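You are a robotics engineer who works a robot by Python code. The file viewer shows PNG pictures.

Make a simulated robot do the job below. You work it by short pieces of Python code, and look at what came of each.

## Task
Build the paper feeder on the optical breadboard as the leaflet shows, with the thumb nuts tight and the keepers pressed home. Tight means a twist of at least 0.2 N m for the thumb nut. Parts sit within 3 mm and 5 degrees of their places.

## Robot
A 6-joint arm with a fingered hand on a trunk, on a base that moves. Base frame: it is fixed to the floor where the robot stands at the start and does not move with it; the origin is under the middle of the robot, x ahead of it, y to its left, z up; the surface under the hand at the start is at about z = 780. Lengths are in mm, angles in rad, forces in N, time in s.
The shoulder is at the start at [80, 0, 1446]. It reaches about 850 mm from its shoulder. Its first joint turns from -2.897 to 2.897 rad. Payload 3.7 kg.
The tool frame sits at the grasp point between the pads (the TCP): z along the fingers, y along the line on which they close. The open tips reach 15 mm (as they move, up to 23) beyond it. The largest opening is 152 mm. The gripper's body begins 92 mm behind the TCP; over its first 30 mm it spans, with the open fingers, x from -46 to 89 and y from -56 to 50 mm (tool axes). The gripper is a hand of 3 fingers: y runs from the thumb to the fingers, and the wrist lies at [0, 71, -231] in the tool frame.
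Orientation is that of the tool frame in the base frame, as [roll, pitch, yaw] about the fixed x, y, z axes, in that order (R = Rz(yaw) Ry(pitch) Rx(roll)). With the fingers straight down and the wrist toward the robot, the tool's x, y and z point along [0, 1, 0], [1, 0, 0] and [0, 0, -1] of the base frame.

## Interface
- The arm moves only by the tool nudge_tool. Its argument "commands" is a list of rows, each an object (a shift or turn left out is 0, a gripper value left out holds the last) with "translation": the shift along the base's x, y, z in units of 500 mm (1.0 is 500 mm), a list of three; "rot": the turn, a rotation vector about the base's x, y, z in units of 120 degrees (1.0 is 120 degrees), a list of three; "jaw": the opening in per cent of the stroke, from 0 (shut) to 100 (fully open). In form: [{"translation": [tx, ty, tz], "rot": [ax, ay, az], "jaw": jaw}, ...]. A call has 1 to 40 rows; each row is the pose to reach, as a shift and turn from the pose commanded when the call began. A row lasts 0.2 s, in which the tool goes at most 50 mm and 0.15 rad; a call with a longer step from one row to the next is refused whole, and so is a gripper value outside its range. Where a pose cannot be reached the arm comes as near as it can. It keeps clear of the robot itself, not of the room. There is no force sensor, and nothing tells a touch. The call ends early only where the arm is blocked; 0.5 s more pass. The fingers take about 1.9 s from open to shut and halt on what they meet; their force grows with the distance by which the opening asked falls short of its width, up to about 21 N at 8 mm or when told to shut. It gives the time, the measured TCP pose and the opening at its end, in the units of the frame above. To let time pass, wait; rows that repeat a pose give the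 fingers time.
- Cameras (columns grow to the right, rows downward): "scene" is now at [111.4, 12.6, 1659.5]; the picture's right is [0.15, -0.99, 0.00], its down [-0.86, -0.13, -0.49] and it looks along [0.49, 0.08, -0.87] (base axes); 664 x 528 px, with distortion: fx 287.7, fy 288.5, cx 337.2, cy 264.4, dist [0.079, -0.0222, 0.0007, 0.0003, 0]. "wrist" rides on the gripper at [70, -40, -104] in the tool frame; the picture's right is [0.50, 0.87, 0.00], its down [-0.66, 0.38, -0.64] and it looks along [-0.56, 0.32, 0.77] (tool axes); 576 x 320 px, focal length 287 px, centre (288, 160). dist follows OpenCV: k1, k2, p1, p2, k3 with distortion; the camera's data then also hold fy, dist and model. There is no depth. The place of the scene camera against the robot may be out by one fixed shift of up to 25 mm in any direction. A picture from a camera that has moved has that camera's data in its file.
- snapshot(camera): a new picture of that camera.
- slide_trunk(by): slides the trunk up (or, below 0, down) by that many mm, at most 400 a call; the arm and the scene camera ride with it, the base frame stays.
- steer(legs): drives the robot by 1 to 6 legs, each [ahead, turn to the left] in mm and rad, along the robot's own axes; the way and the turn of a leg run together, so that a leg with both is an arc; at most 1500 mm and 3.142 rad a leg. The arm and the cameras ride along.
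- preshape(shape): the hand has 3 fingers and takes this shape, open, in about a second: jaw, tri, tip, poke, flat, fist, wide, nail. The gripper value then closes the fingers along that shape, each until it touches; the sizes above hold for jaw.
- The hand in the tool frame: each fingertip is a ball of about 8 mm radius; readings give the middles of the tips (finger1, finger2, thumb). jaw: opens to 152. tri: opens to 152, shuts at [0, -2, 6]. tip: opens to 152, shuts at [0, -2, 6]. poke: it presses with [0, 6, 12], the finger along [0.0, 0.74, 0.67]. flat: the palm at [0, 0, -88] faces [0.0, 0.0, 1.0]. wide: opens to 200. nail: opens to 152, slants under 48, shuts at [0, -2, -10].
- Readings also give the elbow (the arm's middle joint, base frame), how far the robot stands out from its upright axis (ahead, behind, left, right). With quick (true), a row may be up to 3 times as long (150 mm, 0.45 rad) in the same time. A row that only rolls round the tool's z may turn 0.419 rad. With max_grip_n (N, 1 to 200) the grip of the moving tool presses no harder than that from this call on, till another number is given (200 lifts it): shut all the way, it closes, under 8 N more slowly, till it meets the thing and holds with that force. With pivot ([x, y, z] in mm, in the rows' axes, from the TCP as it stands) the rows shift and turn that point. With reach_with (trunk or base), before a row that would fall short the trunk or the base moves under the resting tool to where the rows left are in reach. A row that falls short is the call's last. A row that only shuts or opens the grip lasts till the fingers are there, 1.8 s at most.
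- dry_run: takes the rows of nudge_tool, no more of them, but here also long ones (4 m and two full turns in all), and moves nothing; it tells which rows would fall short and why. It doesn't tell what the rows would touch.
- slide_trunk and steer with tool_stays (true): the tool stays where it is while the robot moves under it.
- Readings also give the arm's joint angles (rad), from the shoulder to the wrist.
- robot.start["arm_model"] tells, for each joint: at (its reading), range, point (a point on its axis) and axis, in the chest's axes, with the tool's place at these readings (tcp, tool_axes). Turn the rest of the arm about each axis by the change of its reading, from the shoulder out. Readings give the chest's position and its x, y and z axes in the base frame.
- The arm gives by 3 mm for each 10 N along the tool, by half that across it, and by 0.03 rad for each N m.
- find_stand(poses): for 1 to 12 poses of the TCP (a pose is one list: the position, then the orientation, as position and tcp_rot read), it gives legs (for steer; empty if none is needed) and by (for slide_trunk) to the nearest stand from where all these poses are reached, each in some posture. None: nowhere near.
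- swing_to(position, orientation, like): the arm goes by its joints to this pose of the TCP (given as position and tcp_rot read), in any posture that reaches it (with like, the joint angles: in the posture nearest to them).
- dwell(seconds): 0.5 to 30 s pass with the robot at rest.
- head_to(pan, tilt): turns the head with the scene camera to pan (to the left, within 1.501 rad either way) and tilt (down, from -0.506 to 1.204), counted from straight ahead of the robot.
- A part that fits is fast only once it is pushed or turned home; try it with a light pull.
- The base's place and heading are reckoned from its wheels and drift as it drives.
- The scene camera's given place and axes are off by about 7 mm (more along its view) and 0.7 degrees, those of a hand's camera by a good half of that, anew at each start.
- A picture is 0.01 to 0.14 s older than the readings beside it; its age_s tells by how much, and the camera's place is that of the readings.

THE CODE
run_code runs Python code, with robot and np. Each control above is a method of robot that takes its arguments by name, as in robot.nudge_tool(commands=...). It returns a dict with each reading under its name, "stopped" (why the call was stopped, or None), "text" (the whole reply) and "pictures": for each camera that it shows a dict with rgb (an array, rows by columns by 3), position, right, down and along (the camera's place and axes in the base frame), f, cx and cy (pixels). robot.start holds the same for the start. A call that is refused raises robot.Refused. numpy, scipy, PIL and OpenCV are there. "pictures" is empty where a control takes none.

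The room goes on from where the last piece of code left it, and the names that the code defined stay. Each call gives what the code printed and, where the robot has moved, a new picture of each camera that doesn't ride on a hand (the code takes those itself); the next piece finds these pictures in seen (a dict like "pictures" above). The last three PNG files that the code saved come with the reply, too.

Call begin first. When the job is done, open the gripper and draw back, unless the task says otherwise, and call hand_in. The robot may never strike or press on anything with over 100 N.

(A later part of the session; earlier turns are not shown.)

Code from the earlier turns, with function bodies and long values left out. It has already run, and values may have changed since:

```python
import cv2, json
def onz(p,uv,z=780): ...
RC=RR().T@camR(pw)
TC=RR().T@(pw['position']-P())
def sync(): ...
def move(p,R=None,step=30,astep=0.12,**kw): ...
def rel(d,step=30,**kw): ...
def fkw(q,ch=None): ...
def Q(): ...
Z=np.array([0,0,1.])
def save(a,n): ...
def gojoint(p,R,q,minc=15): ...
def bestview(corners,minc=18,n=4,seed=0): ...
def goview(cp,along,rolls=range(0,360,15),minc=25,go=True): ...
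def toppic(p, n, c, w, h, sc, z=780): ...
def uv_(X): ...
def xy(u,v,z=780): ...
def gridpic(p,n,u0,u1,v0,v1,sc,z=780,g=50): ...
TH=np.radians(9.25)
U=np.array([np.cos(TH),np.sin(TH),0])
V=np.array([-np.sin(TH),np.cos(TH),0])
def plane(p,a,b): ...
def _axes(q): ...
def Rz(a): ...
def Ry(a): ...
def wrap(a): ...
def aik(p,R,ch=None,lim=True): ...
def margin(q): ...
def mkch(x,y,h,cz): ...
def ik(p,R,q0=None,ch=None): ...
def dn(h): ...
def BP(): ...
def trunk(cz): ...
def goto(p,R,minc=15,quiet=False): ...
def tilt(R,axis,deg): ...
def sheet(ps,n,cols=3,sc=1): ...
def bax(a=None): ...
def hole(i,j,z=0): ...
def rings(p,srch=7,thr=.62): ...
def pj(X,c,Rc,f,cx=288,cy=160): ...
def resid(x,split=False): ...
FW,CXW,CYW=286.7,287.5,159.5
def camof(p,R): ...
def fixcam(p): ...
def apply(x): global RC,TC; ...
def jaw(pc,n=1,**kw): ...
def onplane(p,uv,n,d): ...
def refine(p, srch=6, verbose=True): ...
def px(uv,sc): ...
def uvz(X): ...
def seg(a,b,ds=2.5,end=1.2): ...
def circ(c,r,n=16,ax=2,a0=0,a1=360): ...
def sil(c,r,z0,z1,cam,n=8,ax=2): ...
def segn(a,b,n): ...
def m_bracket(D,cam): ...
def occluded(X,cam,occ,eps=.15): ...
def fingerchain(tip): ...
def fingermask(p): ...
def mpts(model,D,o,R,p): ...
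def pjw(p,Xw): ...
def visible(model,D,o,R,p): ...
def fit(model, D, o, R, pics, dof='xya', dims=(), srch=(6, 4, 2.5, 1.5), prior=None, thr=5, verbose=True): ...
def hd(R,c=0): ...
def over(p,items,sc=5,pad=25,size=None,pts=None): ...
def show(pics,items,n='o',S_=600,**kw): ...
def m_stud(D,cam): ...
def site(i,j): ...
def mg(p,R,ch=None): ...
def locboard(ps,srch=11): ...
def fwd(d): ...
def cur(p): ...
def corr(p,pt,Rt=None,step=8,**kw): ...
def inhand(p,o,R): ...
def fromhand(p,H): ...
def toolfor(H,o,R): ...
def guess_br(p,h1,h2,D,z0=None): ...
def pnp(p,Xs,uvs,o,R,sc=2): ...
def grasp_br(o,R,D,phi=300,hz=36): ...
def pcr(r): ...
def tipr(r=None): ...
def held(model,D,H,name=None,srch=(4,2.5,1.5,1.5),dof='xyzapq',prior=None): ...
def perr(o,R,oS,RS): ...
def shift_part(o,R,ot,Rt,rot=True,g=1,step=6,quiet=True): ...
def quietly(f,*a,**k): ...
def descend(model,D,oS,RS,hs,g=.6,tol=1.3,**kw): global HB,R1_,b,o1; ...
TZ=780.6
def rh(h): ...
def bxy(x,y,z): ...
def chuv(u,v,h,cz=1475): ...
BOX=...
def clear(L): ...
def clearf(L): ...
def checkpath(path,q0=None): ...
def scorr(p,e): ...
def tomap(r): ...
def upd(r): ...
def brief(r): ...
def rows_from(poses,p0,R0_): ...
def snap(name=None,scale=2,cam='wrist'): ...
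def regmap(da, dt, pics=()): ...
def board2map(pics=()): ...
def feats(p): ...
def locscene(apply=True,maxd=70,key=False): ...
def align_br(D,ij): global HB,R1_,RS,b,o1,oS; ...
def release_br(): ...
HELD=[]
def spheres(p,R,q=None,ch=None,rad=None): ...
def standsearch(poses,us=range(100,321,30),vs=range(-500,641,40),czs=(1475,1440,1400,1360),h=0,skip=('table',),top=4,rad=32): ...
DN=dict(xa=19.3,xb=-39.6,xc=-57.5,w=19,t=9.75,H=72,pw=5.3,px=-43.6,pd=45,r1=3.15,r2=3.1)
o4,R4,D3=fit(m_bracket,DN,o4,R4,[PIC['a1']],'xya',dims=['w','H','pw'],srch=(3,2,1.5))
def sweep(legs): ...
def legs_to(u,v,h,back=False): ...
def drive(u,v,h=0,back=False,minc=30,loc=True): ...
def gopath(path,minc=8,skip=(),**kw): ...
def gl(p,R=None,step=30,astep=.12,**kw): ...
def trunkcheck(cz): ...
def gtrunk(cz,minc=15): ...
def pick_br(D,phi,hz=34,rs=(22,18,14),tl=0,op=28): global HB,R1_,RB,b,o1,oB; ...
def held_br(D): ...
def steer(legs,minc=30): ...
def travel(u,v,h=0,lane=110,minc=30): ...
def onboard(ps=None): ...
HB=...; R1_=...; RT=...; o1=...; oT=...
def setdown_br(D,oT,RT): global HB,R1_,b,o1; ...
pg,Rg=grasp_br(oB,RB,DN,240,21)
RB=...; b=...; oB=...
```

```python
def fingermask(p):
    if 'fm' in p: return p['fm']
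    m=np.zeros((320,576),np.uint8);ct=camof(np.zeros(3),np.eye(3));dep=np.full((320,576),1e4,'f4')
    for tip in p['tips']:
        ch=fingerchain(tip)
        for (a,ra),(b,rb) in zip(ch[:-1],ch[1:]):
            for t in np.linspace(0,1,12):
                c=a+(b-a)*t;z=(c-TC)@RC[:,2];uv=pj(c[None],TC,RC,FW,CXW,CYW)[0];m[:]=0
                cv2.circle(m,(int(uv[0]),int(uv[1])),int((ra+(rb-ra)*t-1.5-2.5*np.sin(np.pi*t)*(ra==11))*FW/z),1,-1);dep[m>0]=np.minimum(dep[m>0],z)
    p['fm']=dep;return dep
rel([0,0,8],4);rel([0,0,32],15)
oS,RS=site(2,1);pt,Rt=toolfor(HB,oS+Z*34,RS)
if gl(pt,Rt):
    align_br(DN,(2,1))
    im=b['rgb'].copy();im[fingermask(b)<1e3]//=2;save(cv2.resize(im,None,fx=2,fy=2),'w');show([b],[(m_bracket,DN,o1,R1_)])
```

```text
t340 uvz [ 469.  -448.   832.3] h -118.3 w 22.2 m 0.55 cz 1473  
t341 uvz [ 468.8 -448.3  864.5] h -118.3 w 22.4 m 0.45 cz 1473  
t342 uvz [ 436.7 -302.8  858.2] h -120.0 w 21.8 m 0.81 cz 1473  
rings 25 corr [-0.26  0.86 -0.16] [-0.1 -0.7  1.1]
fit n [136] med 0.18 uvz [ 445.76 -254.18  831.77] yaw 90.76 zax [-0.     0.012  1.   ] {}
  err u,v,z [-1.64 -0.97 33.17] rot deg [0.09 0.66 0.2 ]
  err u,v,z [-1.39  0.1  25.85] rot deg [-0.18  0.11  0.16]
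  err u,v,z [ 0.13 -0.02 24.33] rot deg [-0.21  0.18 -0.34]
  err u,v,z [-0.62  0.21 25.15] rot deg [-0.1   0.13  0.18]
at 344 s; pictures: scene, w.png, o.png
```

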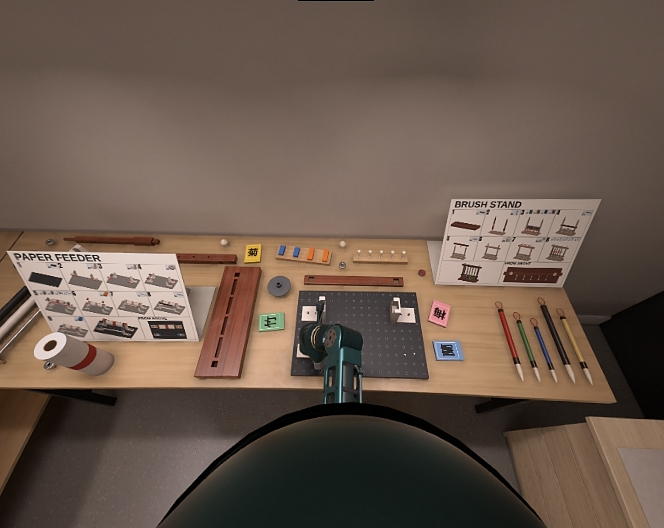

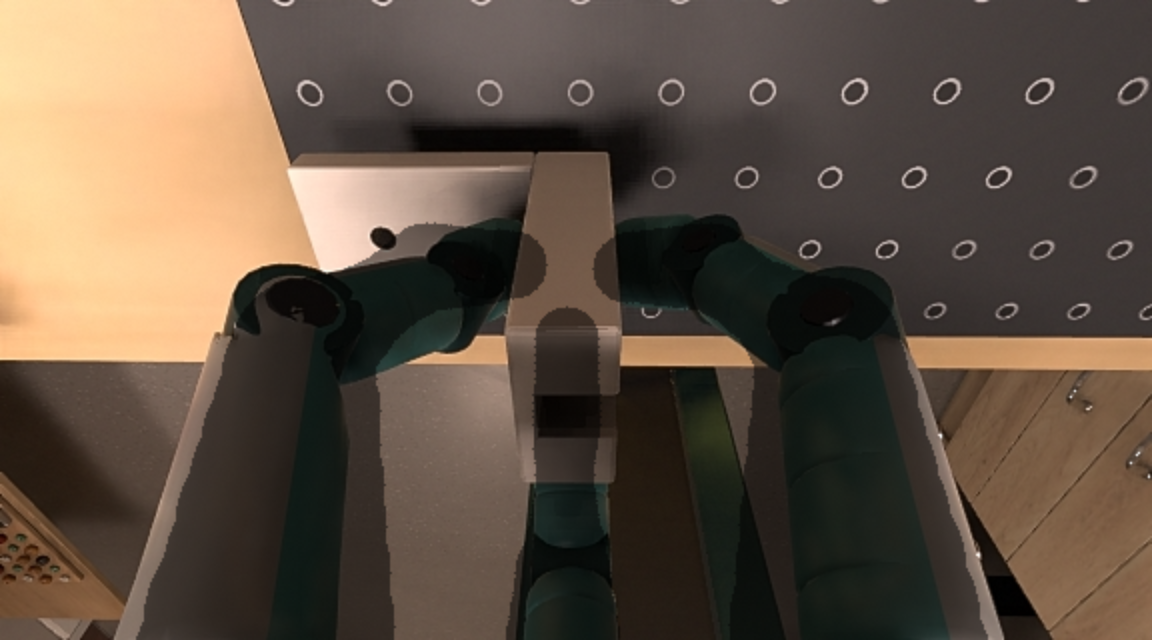

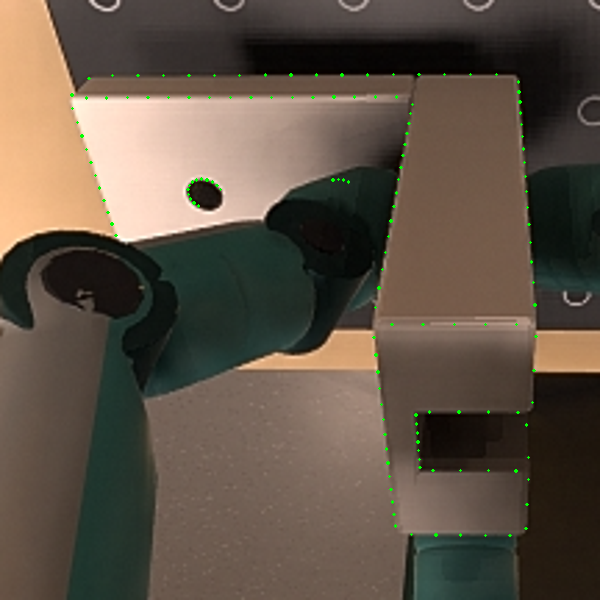

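```python
ok=descend(m_bracket,DN,oS,RS,[23.5,22,20,17,14,11,8.5,6,3,1,-1],g=.5,tol=2)
snap('w');
```

```text
23.5 slip [ 0.1 -0.1 -0.5] lag [-3.5 -0.8  0.6]  err u,v,z [-0.4   0.25 24.34] rot deg [-0.16 -0.2   0.14]
22 slip [0.  0.  0.2] lag [-2.9 -0.6  1. ]  err u,v,z [ 0.48  0.19 22.2 ] rot deg [-0.38  0.02  0.17]
20 slip [ 0.1 -0.1 -0.2] lag [-3.5 -0.6  1. ]  err u,v,z [-0.18  0.25 20.19] rot deg [-1.01 -0.13  0.18]
17 slip [-0.  -0.1 -0.1] lag [-3.7 -0.5  0.4]  err u,v,z [-0.34  0.35 16.43] rot deg [-0.9  -0.18  0.15]
14 slip [0.1 0.1 0.7] lag [-2.9 -0.1  1.4]  err u,v,z [ 0.74  0.31 14.3 ] rot deg [-1.36  0.34  0.14]
11 slip [ 0.1 -0.  -0.2] lag [-3.5 -0.1  1.2]  err u,v,z [-0.1   0.2  10.97] rot deg [-1.41  0.4   0.14]
8.5 slip [ 0.1 -0.1  0.1] lag [-3.6 -0.   1.4]  err u,v,z [-0.02  0.22  8.65] rot deg [-1.75  0.29  0.15]
6 slip [-0.3  0.1  0. ] lag [-2.9  0.1  1.4]  err u,v,z [0.35 0.2  6.  ] rot deg [-1.26  0.25  0.23]
3 slip [ 0.3 -0.1 -0.1] lag [-2.9  0.2  1.5]  err u,v,z [0.51 0.13 3.19] rot deg [-1.55  0.29  0.2 ]
1 slip [ 0.1 -0.1  0.1] lag [-2.7  0.4  1.3]  err u,v,z [0.66 0.16 0.68] rot deg [-2.03  0.27  0.23]
-1 slip [-0.1 -0.1 -0.3] lag [-2.7 -0.2  2.6]  err u,v,z [ 0.18 -0.34  0.63] rot deg [-1.53 -0.01  0.07]
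at 353 s; pictures: scene, w.png
```

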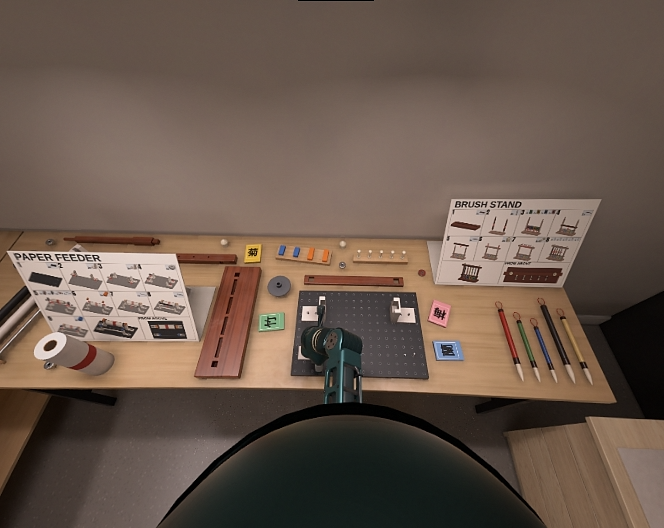

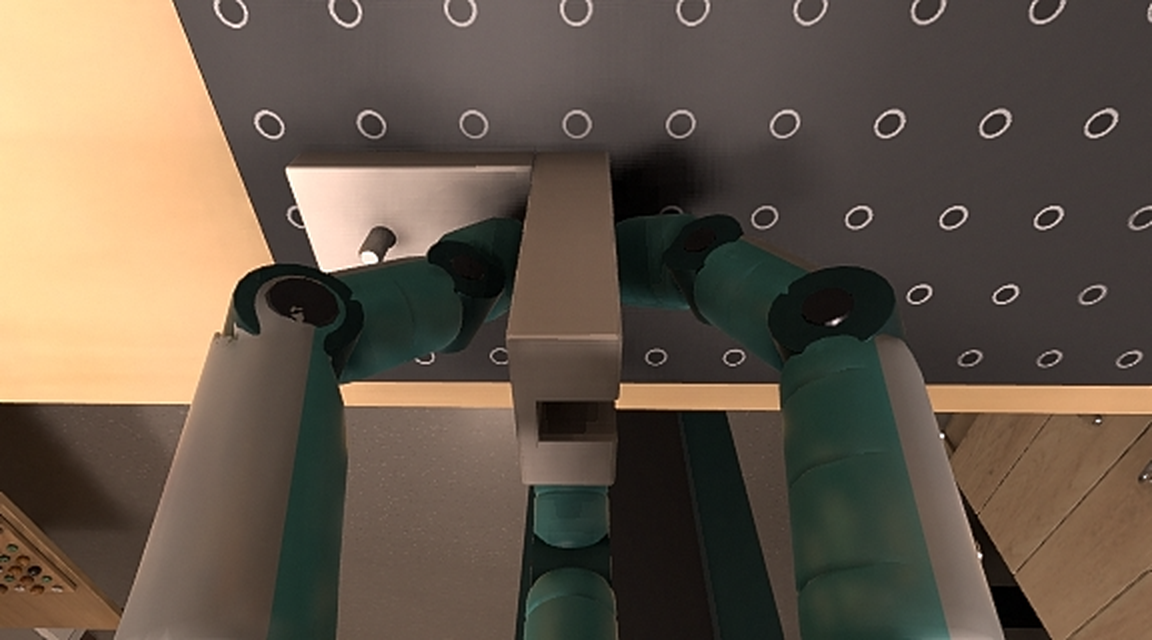

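```python
release_br();rel([0,0,15]);b=refine(snap());o2,R2_,_=fit(m_bracket,DN,oS,RS,[b],'xyzapq',srch=(2,1.5));perr(o2,R2_,oS,RS)
BOX['nL']=(428,467,-313,-293,870)
for tl in(0,5):
    pg,Rg=grasp_br(o4,R4,DN,300,22);Rg=tilt(Rg,V,-tl)
    for x in standsearch([(pg,Rg),(pg+Z*75,Rg)],us=range(180,321,20),vs=range(340,620,30),czs=(1440,1420,1400,1380,1360,1340),top=4,rad=29): print(tl,x)
```

```text
t357 uvz [ 437.  -302.9  898.3] h -120.0 w 52.2 m 0.68 cz 1473  
t358 uvz [ 439.  -303.5  914.6] h -120.0 w 52.2 m 0.64 cz 1473  
rings 35 corr [-2.46  0.97 -0.89] [-1.2 -0.  -0.4]
fit n [187] med 0.11 uvz [ 447.49 -253.62  799.22] yaw 90.61 zax [0.    0.001 1.   ] {}
  err u,v,z [ 0.09 -0.41  0.62] rot deg [0.04 0.08 0.05]
0 (52.0, 240, 460, 1420, np.float64(0.34), {'leaf': 28, 'wall': 27, 'barB': 8, 'barC': 16})
0 (52.0, 260, 340, 1420, np.float64(0.32), {'leaf': 32, 'wall': 27, 'barB': 8, 'barC': 16})
0 (52.0, 260, 430, 1440, np.float64(0.37), {'leaf': 32, 'wall': 27, 'barB': 8, 'barC': 16})
0 (52.0, 260, 460, 1440, np.float64(0.38), {'leaf': 28, 'wall': 27, 'barB': 8, 'barC': 16})
5 (48.0, 260, 340, 1440, np.float64(0.4), {'leaf': 23, 'wall': 37, 'barB': 5, 'barC': 19})
5 (47.0, 240, 340, 1420, np.float64(0.33), {'leaf': 22, 'wall': 37, 'barB': 5, 'barC': 19})
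5 (47.0, 240, 430, 1440, np.float64(0.37), {'leaf': 22, 'wall': 37, 'barB': 5, 'barC': 19})
5 (45.0, 220, 460, 1420, np.float64(0.34), {'leaf': 20, 'wall': 37, 'barB': 5, 'barC': 19})
at 358 s; pictures: scene
```

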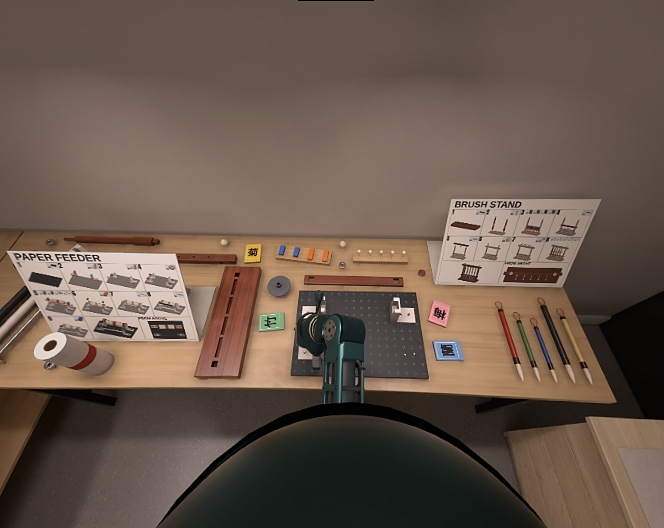

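```python
def tuck(sg=None,z=1150,r_=500):
    if sg is None: sg=-1 if Q()[6]>0 else 1
    return goto(bxy(r_,0,z),rh(145*sg))
rel([0,0,50]);tuck()
if travel(255,410):
    pg,Rg=grasp_br(o4,R4,DN,300,22)
    if gl(xy(775,560,1120),dn(-120)) and gl(xy(778,560,1010),dn(-100)) and gtrunk(1435):
        b=snap('w');o4,R4,D2=fit(m_bracket,DN,o4,R4,[b],'xya',srch=(8,5,3,1.5));show([b],[(m_bracket,D2,o4,R4)])
```

```text
t358 uvz [ 438.6 -302.8  962.7] h -120.0 w 52.2 m 0.48 cz 1473  
t360 uvz [ 575.6 -365.1 1151.1] h -144.9 w 52.4 m 0.06 cz 1473  
loc: inl 87 / 209 vspan -558.0 757.0 shift [  1.  -14.5] turn -1.57
loc: inl 72 / 145 vspan -370.0 750.0 shift [ 0.4 -0.5] turn -0.28
base [257. 407.] 0.7
t375 uvz [ 775.6  559.9 1118.4] h -120.2 w 52.4 m 0.22 cz 1473  
t377 uvz [ 777.8  558.9 1009.1] h -100.2 w 52.4 m 0.38 cz 1473  
t378 uvz [777.  560.1 970.3] h -100.3 w 52.4 m 0.38 cz 1434  
fit n [158] med 0.17 uvz [794.8  597.48 780.6 ] yaw 67.77 zax [0. 0. 1.] {}
at 378 s; pictures: scene, w.png, o.png
```

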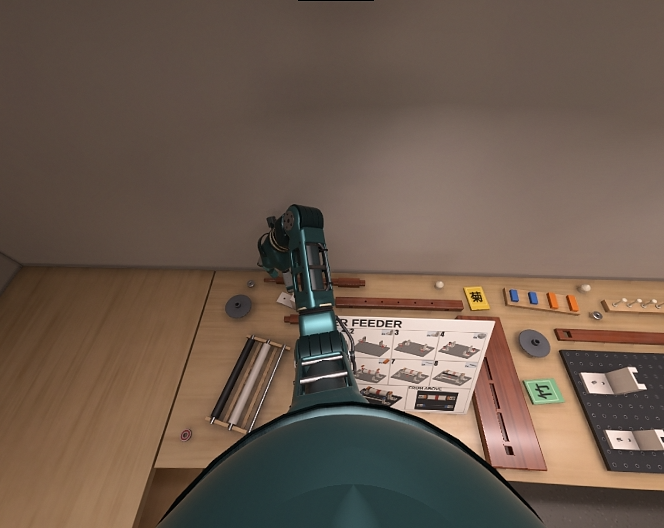

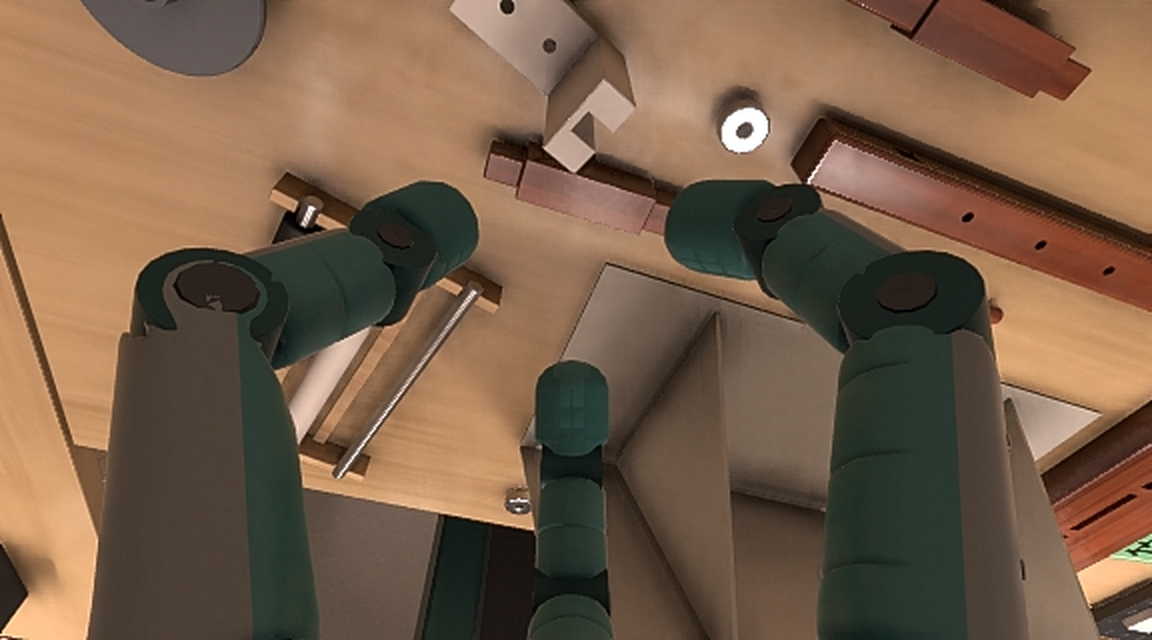

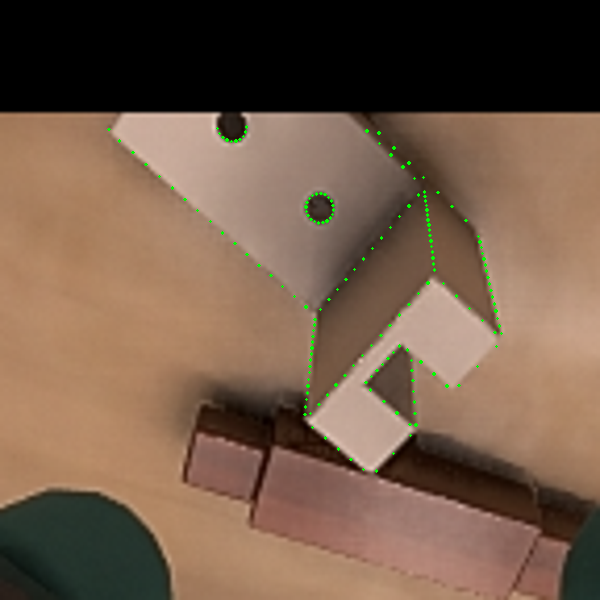

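```python
oB,RB=o4,R4
ok=pick_br(DN,300,22.5,op=27)
if ok: rel([0,0,8],4);rel([0,0,50],15);held_br(DN)
```

```text
fit n [174] med 0.2 uvz [795.43 597.56 780.6 ] yaw 67.79 zax [0. 0. 1.] {}
NOT RUN {'leaf': 26, 'table': 13, 'wall': 23, 'barB': 10, 'barC': 14} 999.0
at 380 s; pictures: scene
```

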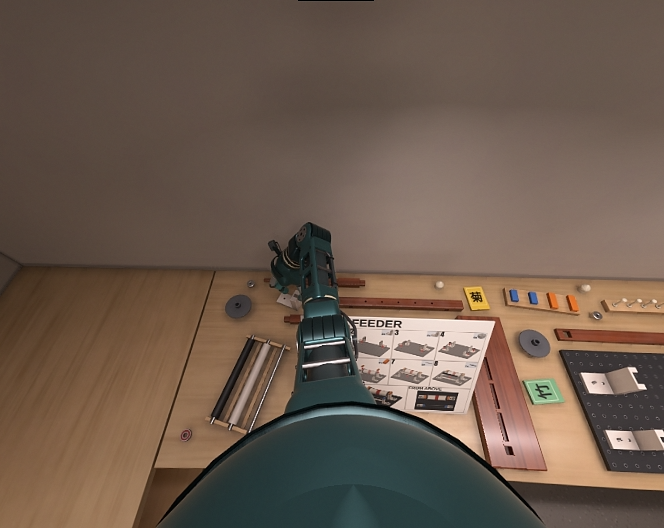

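```python
rel([0,0,15]);gtrunk(1420)
ok=pick_br(DN,300,22.5,op=27)
if ok: rel([0,0,8],4);rel([0,0,50],15);held_br(DN)
```

```text
t381 uvz [783.7 548.1 895.5] h -81.8 w 41.7 m 0.44 cz 1434  
t382 uvz [785.4 548.9 881.2] h -81.9 w 41.7 m 0.44 cz 1422  
fit n [169] med 0.19 uvz [795.8  596.43 780.6 ] yaw 67.66 zax [0. 0. 1.] {}
fit n [167] med 0.3 uvz [795.44 598.28 780.6 ] yaw 67.87 zax [0. 0. 1.] {}
err [-0.6  1.   1.2]
t385 uvz [783.  550.  809.5] h -82.4 w 41.7 m 0.52 cz 1422  
[[22.2, 5.9], [22.6, 5.5], [21.9, 6.7]]
[[15.8, 4.3], [17.4, 3.7], [16.6, 4.0]]
[[15.8, 4.3], [16.7, 3.6], [16.0, 4.0]]
fit n [182] med 0.24 uvz [794.5  597.11 781.95] yaw 67.09 zax [-0.031  0.005  1.   ] {}
t388 uvz [783.2 550.8 817.9] h -82.4 w 24.8 m 0.61 cz 1422  
t390 uvz [782.1 549.3 867.4] h -82.4 w 25.2 m 0.48 cz 1422
at 390 s; pictures: scene, w.png, o.png
```

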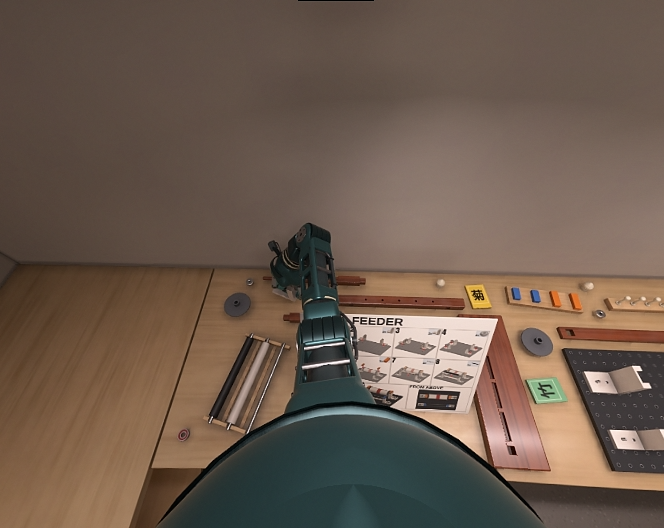

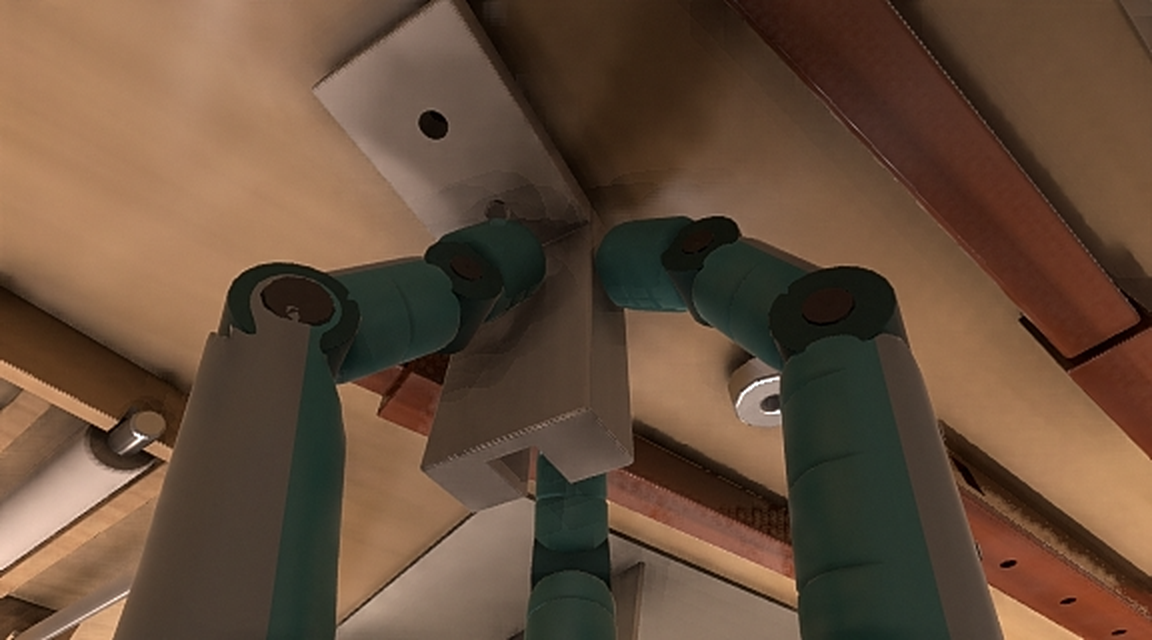

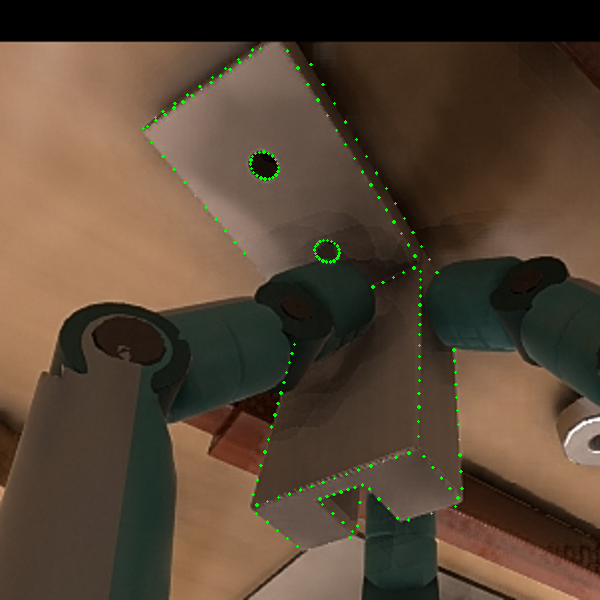

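```python
if gl(xy(775,560,1000),dn(-105)) and gtrunk(1475) and gl(xy(770,540,1150),dn(-130)) and tuck() and travel(72,-370):
    oS,RS=site(2,14);pt,Rt=toolfor(HB,oS+Z*34,RS)
    if goto(xy(480,-400,1000),dn(-120)) and goto(xy(470,-420,1000),Rt) and gl(pt+Z*70,Rt):
        onboard();move(pt,Rt);align_br(DN,(2,14));show([b],[(m_bracket,DN,o1,R1_)]);snap('w')
```

```text
t391 uvz [774.6 561.  999.2] h -105.1 w 25.3 m 0.31 cz 1422  
t392 uvz [ 774.7  559.6 1050.5] h -105.1 w 25.3 m 0.31 cz 1474  
t394 uvz [ 769.8  540.7 1151.7] h -130.6 w 24.9 m 0.15 cz 1474  
t395 uvz [ 755.7  407.  1150.4] h -144.5 w 24.8 m 0.08 cz 1474  
loc: inl 154 / 417 vspan -1006.0 737.0 shift [ 6.8 -5.3] turn -0.62
base [  62. -378.] -0.9
t411 uvz [ 478.8 -398.2 1000.9] h -120.1 w 25.6 m 0.22 cz 1473  
t420 uvz [ 470.1 -419.5 1000.3] h 120.9 w 25.6 m 0.34 cz 1473  
t422 uvz [ 441.8 -529.6  926.7] h 120.9 w 25.6 m 0.59 cz 1473  
board shift [-3.  -0.5 -0.2] -0.03 rings [50] med 0.06
t423 uvz [ 441.5 -529.9  859.2] h 120.9 w 25.6 m 0.71 cz 1473  
rings 68 corr [-1.17  0.49 -0.86] [ 0.3  2.  -0.4]
fit n [178] med 0.18 uvz [ 450.67 -577.47  831.98] yaw -89.07 zax [-0.034 -0.006  0.999] {}
  err u,v,z [ 0.11  0.73 33.37] rot deg [2.   0.01 0.37]
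  err u,v,z [ 0.2   0.7  25.48] rot deg [0.37 0.15 0.38]
  err u,v,z [ 0.34  0.6  25.48] rot deg [-0.1   0.13 -0.1 ]
  err u,v,z [ 0.02 -0.32 24.92] rot deg [-0.09  0.84  0.04]
at 425 s; pictures: scene, o.png, w.png
```

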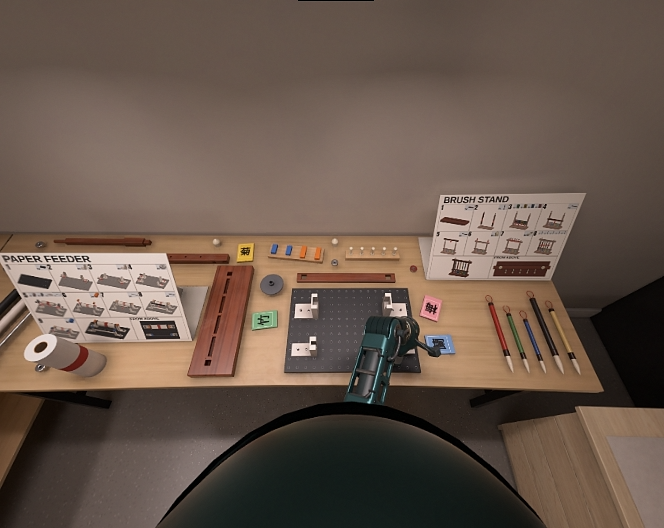

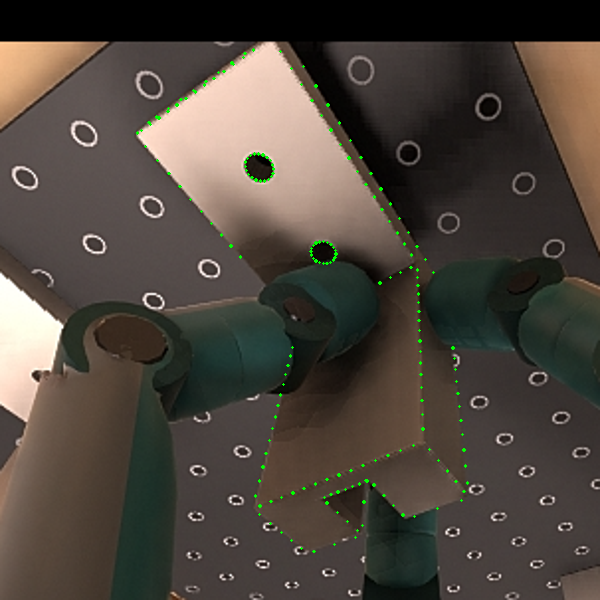

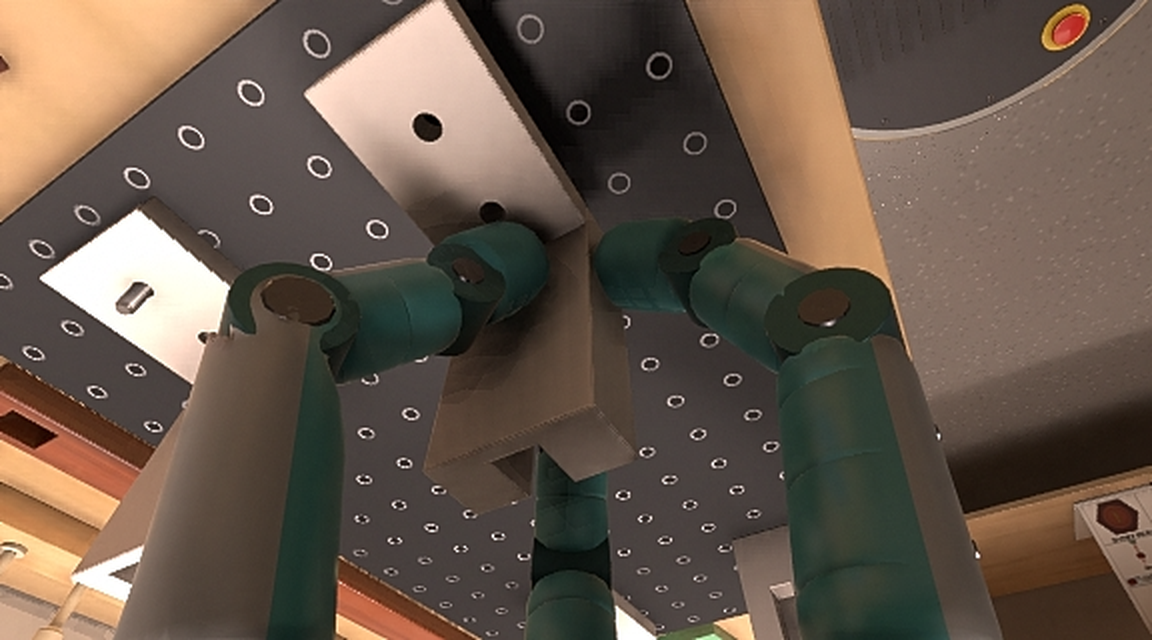

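```python
ok=descend(m_bracket,DN,oS,RS,[23.5,22,20,17,14,11,8.5,6,3,1,-1],g=.5,tol=2)
if ok:
    HELD.clear();release_br();rel([0,0,15]);b=refine(snap('w'));o2,R2_,_=fit(m_bracket,DN,oS,RS,[b],'xyzapq',srch=(2,1.5));perr(o2,R2_,oS,RS)
    BOX['nR']=(431,470,-540,-518,870)
```

```text
23.5 slip [ 0.2 -0.1 -0.3] lag [-1.2  1.  -0.1]  err u,v,z [-0.03 -0.54 23.91] rot deg [-0.23  0.19 -0.14]
22 slip [-0.   0.   0.1] lag [-2.5  1.7  0.3]  err u,v,z [-1.13  0.66 22.35] rot deg [-0.24  0.26 -0.14]
20 slip [-0.1  0.   0.2] lag [-1.8  1.   0.3]  err u,v,z [ 0.08 -0.41 19.79] rot deg [-0.09  0.6  -0.08]
17 slip [ 0.  -0.  -0.1] lag [-1.4  0.7  0.2]  err u,v,z [ 0.4  -0.58 17.05] rot deg [-0.08  0.42 -0.14]
14 slip [-0.1  0.   0.1] lag [-1.6  0.4 -0.8]  err u,v,z [-0.04 -0.56 12.87] rot deg [-0.16  0.6  -0.05]
11 slip [0.  0.  0.1] lag [-1.6  1.2 -0.1]  err u,v,z [ 0.11  0.5  11.67] rot deg [-0.21  0.58 -0.03]
8.5 slip [ 0.1 -0.  -0.2] lag [-1.2  0.4  0. ]  err u,v,z [ 0.29 -0.65  8.78] rot deg [-0.49  0.37 -0.08]
6 slip [-0.1 -0.1 -0.1] lag [-1.8  0.1 -0.2]  err u,v,z [-0.41 -0.5   5.94] rot deg [-0.4   0.25 -0.01]
3 slip [0.2 0.3 0.8] lag [-1.7  0.4 -0.3]  err u,v,z [-0.38  0.11  2.07] rot deg [-0.88  1.28 -0.02]
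1 slip [ 0.4 -0.1 -0.4] lag [-1.3  0.7 -0.8]  err u,v,z [-0.   -0.    0.93] rot deg [-1.21  0.27 -0.34]
-1 slip [ 0.1 -0.2 -0.7] lag [-1.5  1.1  0.1]  err u,v,z [-0.09  0.11  0.63] rot deg [-0.51 -0.3  -0.58]
t437 uvz [ 442.4 -531.3  901.7] h 120.5 w 51.5 m 0.63 cz 1473  
t438 uvz [ 443.1 -530.6  915.2] h 120.5 w 51.5 m 0.6 cz 1473  
rings 95 corr [-1.75  0.26  0.41] [ 2.1 -0.3 -1.3]
fit n [173] med 0.14 uvz [ 450.7  -577.95  798.63] yaw -89.76 zax [0.003 0.001 1.   ] {}
  err u,v,z [0.14 0.25 0.03] rot deg [-0.18 -0.01 -0.31]
at 438 s; pictures: scene, w.png
```

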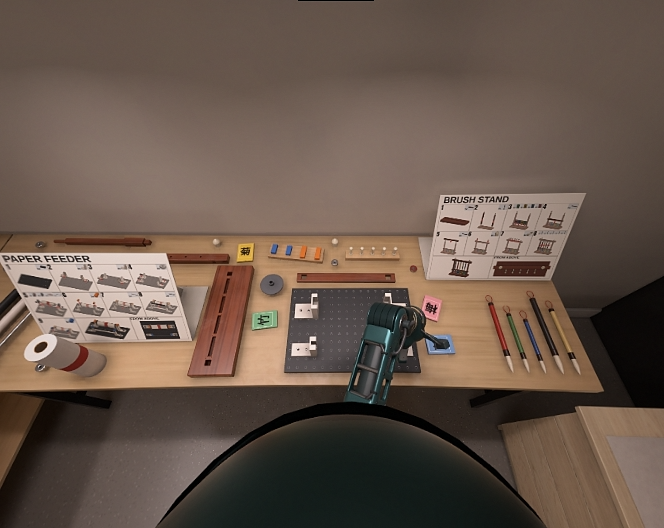

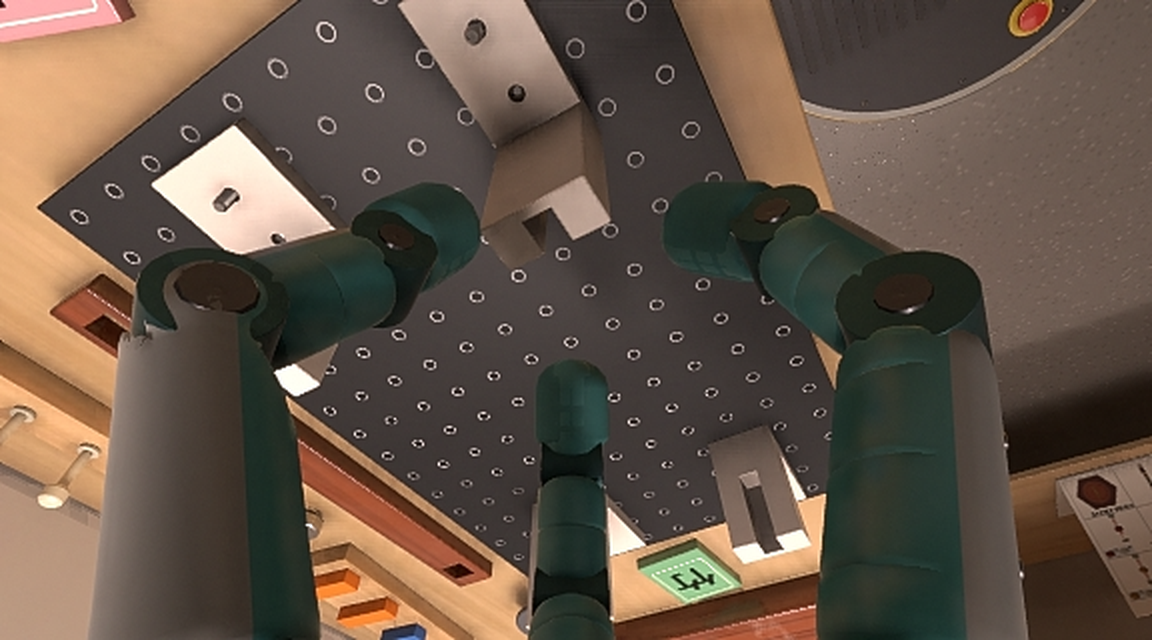

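```python
rel([0,0,60]);goto(bxy(430,0,1000),rh(135));travel(210,-370)
def m_ring(D,cam):
    E=[circ((0,0,D['h']),D['r'],28),circ((0,0,0),D['r'],28),circ((0,0,D['h']),D['ri'],16)]+sil((0,0,0),D['r'],0,D['h'],cam,4)
    return E,[('cyl',(0,0,0),D['r'],0,D['h'],2)]
DNUT=dict(r=12,h=12,ri=3)
NV=[];jaw(45)
for u,v,z,h in[(765,-365,890,130),(750,-380,850,150),(770,-370,845,100)]:
    if gl(xy(u,v,z),dn(h)): NV.append(refine(snap()))
oN=xy(768,-360,TZ);I3=np.eye(3)
oN,_,D2=fit(m_ring,DNUT,oN,I3,NV,'xy',dims=['r','h','ri'],srch=(10,6,4,2,1.5));show(NV,[(m_ring,D2,oN,I3)]);snap('w');
```

```text
t439 uvz [ 443.1 -529.6  975.8] h 120.5 w 51.5 m 0.5 cz 1473  
t440 uvz [ 493.8 -385.3 1001.1] h 134.1 w 51.6 m 0.38 cz 1473  
loc: inl 137 / 375 vspan -1013.0 325.0 shift [-4.1 -0.8] turn -0.07
base [ 209. -383.] -0.7
t444 uvz [ 764.4 -363.1  891.5] h 129.9 w 67.8 m 0.84 cz 1474  
rings 9 corr [ 2.38  1.07 -0.08] [0.4 0.6 0.5]
NOT RUN {'table': 54, 'board': 58, 'pins': -9, 'knob1': 47, 'barD': 35} 0.0
NOT RUN {'table': 49, 'pins': -5, 'knob1': 22, 'barD': 31} 999.0
fit n [80] med 0.13 uvz [ 772.01 -354.7   780.6 ] yaw -9.25 zax [0. 0. 1.] {'r': 12.3, 'h': 0.18, 'ri': 4.67}
at 444 s; pictures: scene, o.png, w.png
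```

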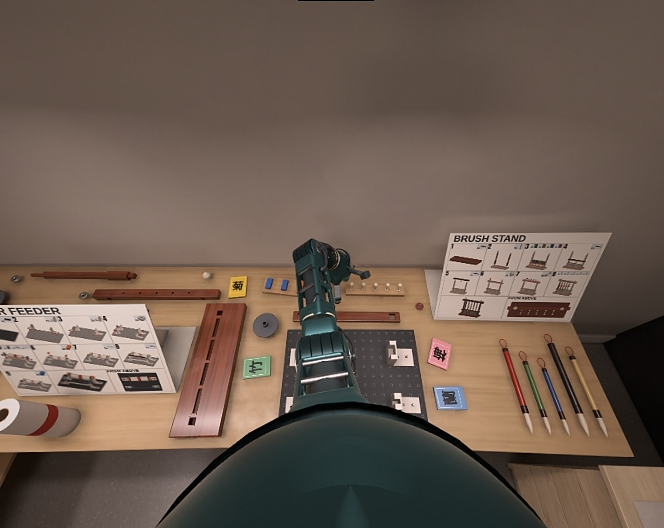

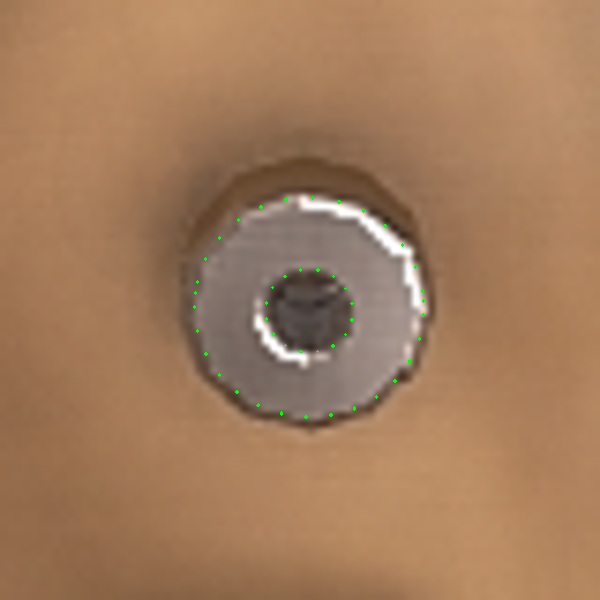

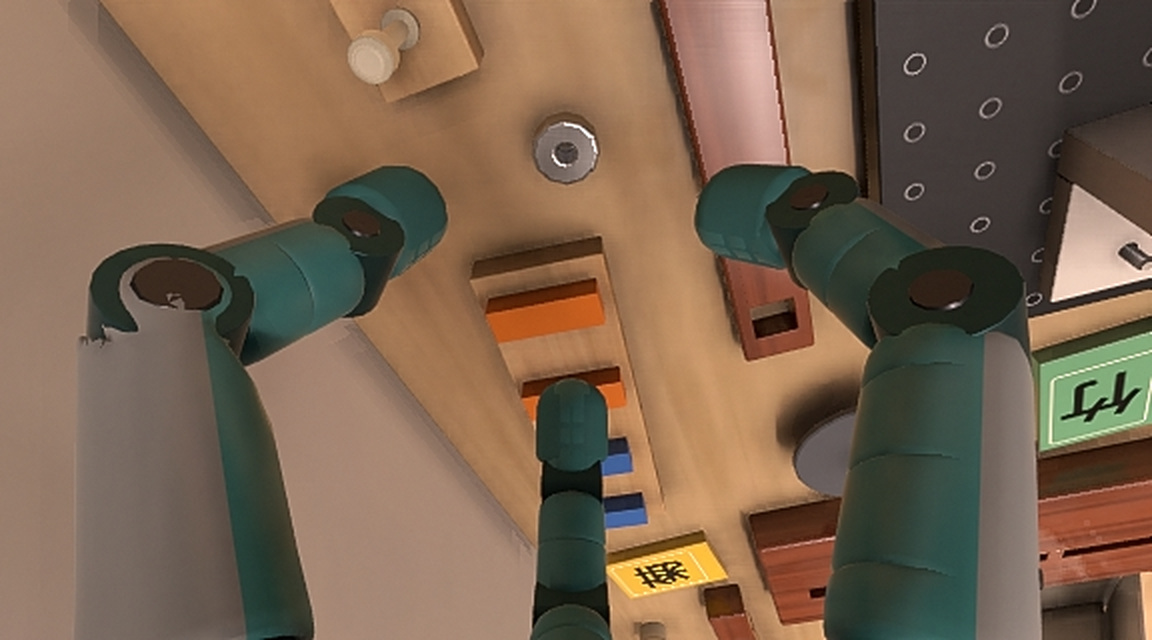

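```python
BOX['pins']=(795,818,-605,-412,840);BOX['pinblock']=(780,825,-605,-396,800);BOX['tray']=(768,852,-316,-112,812)
rel([0,0,50]);gtrunk(1420)
NV=NV[:1]
for u,v,z,h,a_,b_ in[(765,-410,885,150,0,0),(720,-350,880,100,0,0),(765,-365,865,130,-12,-5)]:
    if gl(xy(u,v,z),tilt(tilt(dn(h),U,a_),V,-b_)): NV.append(refine(snap()))
def m_nut(D,cam):
    c=D['c'];E=[circ((0,0,D['h']),D['r']-c,28),circ((0,0,D['h']-c),D['r'],28),circ((0,0,c),D['r'],28),circ((0,0,D['h']),D['ri'],16)]+sil((0,0,0),D['r'],c,D['h']-c,cam,4)
    return E,[('cyl',(0,0,0),D['r'],c,D['h']-c,2),('cyl',(0,0,0),D['r']-c,0,D['h'],2)]
DNUT=dict(r=13,h=12,ri=4.4,c=1.2)
oN=onz(NV[0],px((565,152),2),TZ+12)-Z*12
show(NV,[],n='o0',S_=450,pts=[oN+Z*12,oN],size=60)
oN,_,D2=fit(m_nut,DNUT,oN,I3,NV,'xy',dims=['r','h','ri'],srch=(2,1.5,1.5));show(NV,[(m_nut,D2,oN,I3)],S_=450,pad=8)
```

```text
t445 uvz [ 765.1 -364.9  940.5] h 130.0 w 67.8 m 0.68 cz 1473  
t447 uvz [ 764.2 -365.   887.3] h 130.0 w 67.8 m 0.68 cz 1422  
t448 uvz [ 764.2 -408.4  883.6] h 149.9 w 67.8 m 0.47 cz 1422  
rings 29 corr [1.81 1.37 0.44] [-0.9  1.  -2.1]
t450 uvz [ 720.7 -348.4  880.1] h 99.7 w 67.8 m 0.33 cz 1422  
rings 8 corr [1.57 0.41 0.16] [ 0.8 -0.1 -0.4]
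t452 uvz [ 765.9 -364.8  865.4] h 131.4 w 67.8 m 0.71 cz 1422  
rings 9 corr [1.76 0.85 0.49] [ 0.6  0.6 -2.4]
fit n [87, 89, 55, 91] med 0.33 uvz [ 770.09 -360.08  780.6 ] yaw -9.25 zax [0. 0. 1.] {'r': 12.69, 'h': 13.55, 'ri': 4.33}
at 452 s; pictures: scene, o0.png, o.png
```

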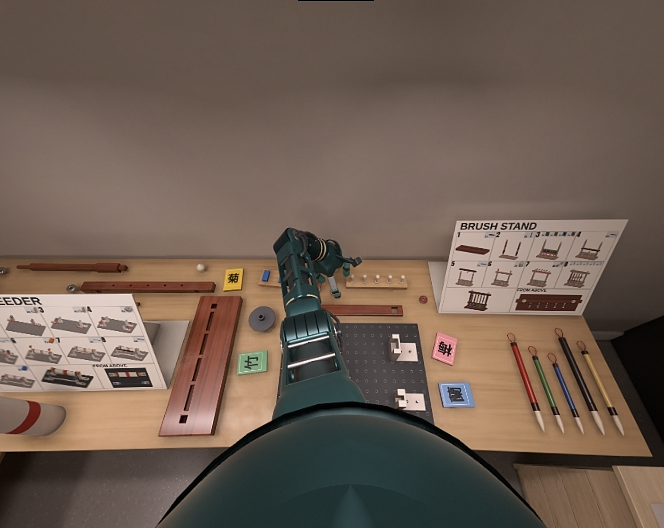

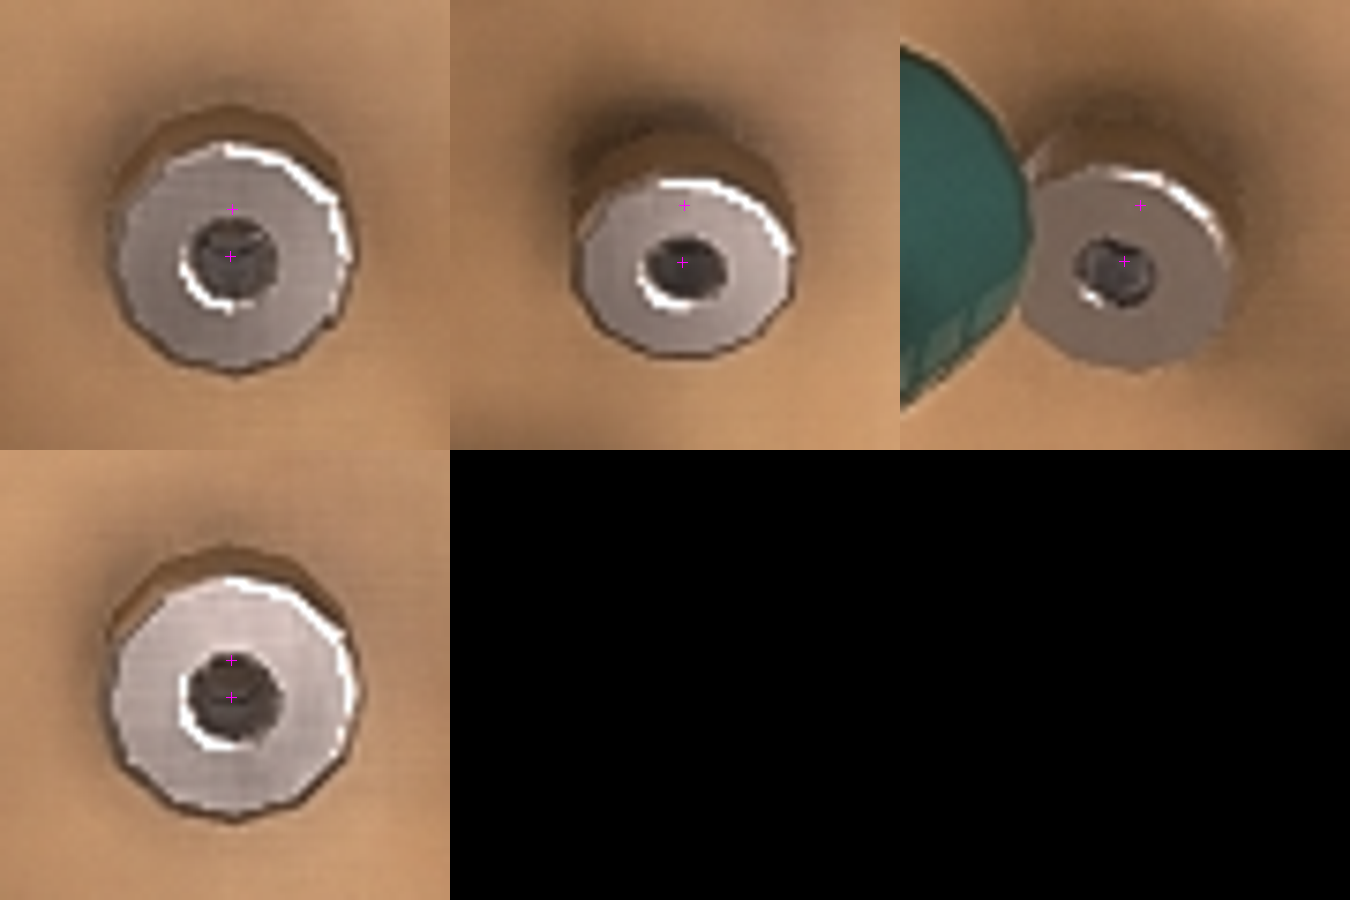

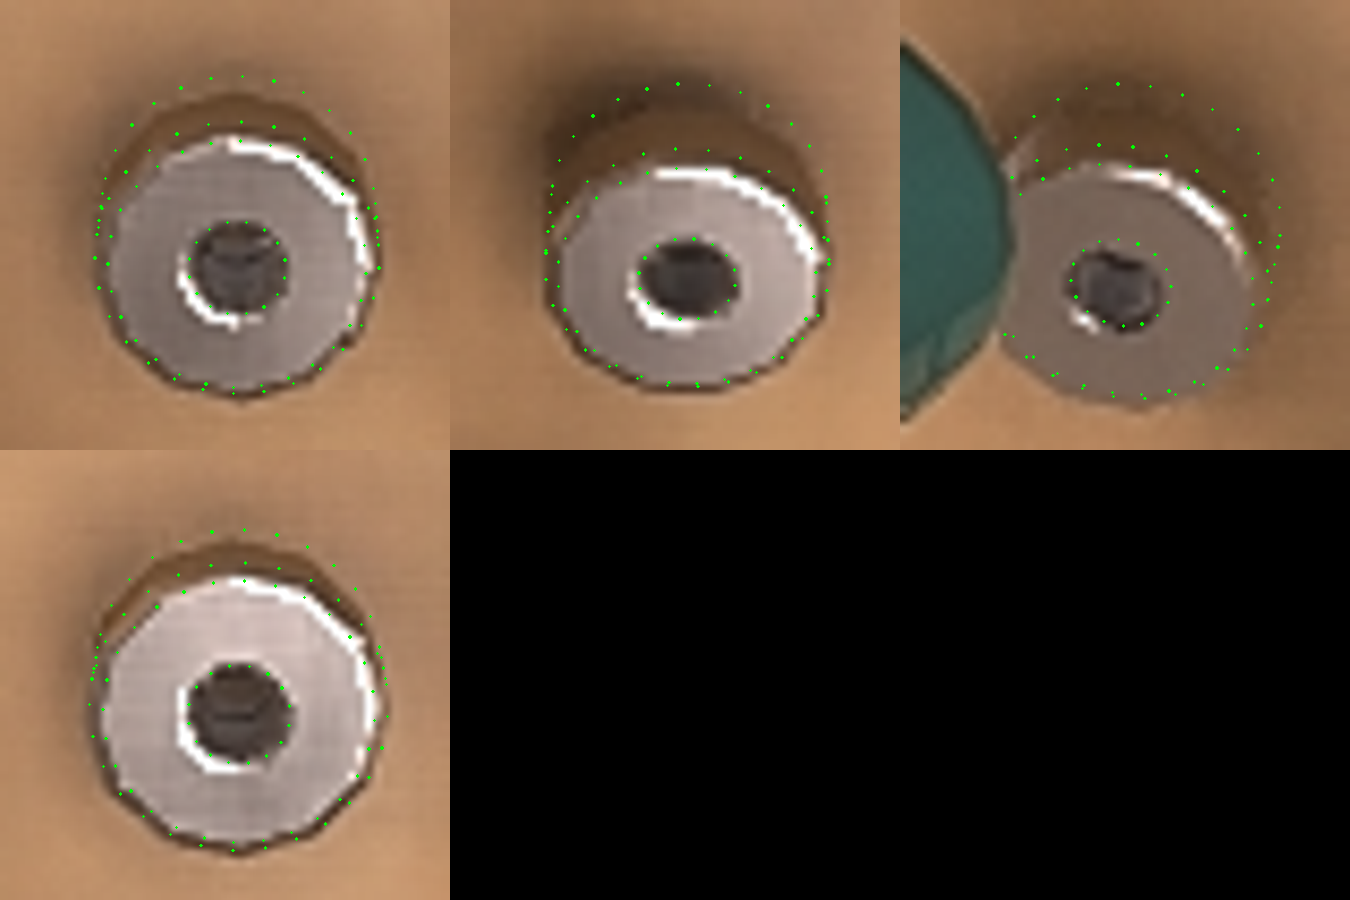

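```python
def m_nut(D,cam):
    c=D['c'];E=[circ((0,0,D['h']),D['r']-c,28),circ((0,0,D['h']),D['ri'],24)]+sil((0,0,0),D['r'],D['h']-8,D['h']-c,cam,4)
    return E,[('cyl',(0,0,0),D['r'],D['h']-9,D['h']-c,2),('cyl',(0,0,0),D['r']-c,0,D['h'],2)]
DNUT=dict(r=12.6,h=13,ri=4.3,c=1.1)
oN,_,D2=fit(m_nut,DNUT,oN,I3,NV,'xy',dims=['r','h','ri','c'],srch=(2,1.5,1.5))
def bestheads(pg,hs,rad,skip=('table',),up=60):
    o=[]
    for h in hs:
        R=dn(h);m=min(mg(pg,R),mg(pg+Z*up,R))
        if m<.05: continue
        q=[q for q in aik(pg,R) if q[5]<0][0];c=clear(spheres(pg,R,q,None,rad));c={k:v for k,v in c.items() if k not in skip};k=min(c,key=c.get);o.append((h,m,k,c[k]))
    return o
print(bestheads(oN+Z*15,range(80,180,10),28))
```

```text
fit n [60, 60, 41, 60] med 0.17 uvz [ 769.88 -360.26  780.6 ] yaw -9.25 zax [0. 0. 1.] {'r': 11.3, 'h': 13.94, 'ri': 4.35, 'c': -0.23}
[(120, 0.43, 'pins', -9), (130, 0.61, 'tray', -9), (140, 0.72, 'tray', -11), (150, 0.65, 'tray', -11), (160, 0.43, 'tray', -5), (170, 0.19, 'knob1', -1)]
at 452 s; pictures: none, as the robot has not moved
```

```python
for i in(0,1,3): save(cv2.resize(NV[i]['rgb'][0:260,130:450],None,fx=3,fy=3,interpolation=cv2.INTER_CUBIC),'n%d'%i)
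```

```text
at 452 s; pictures: n0.png, n1.png, n3.png
```

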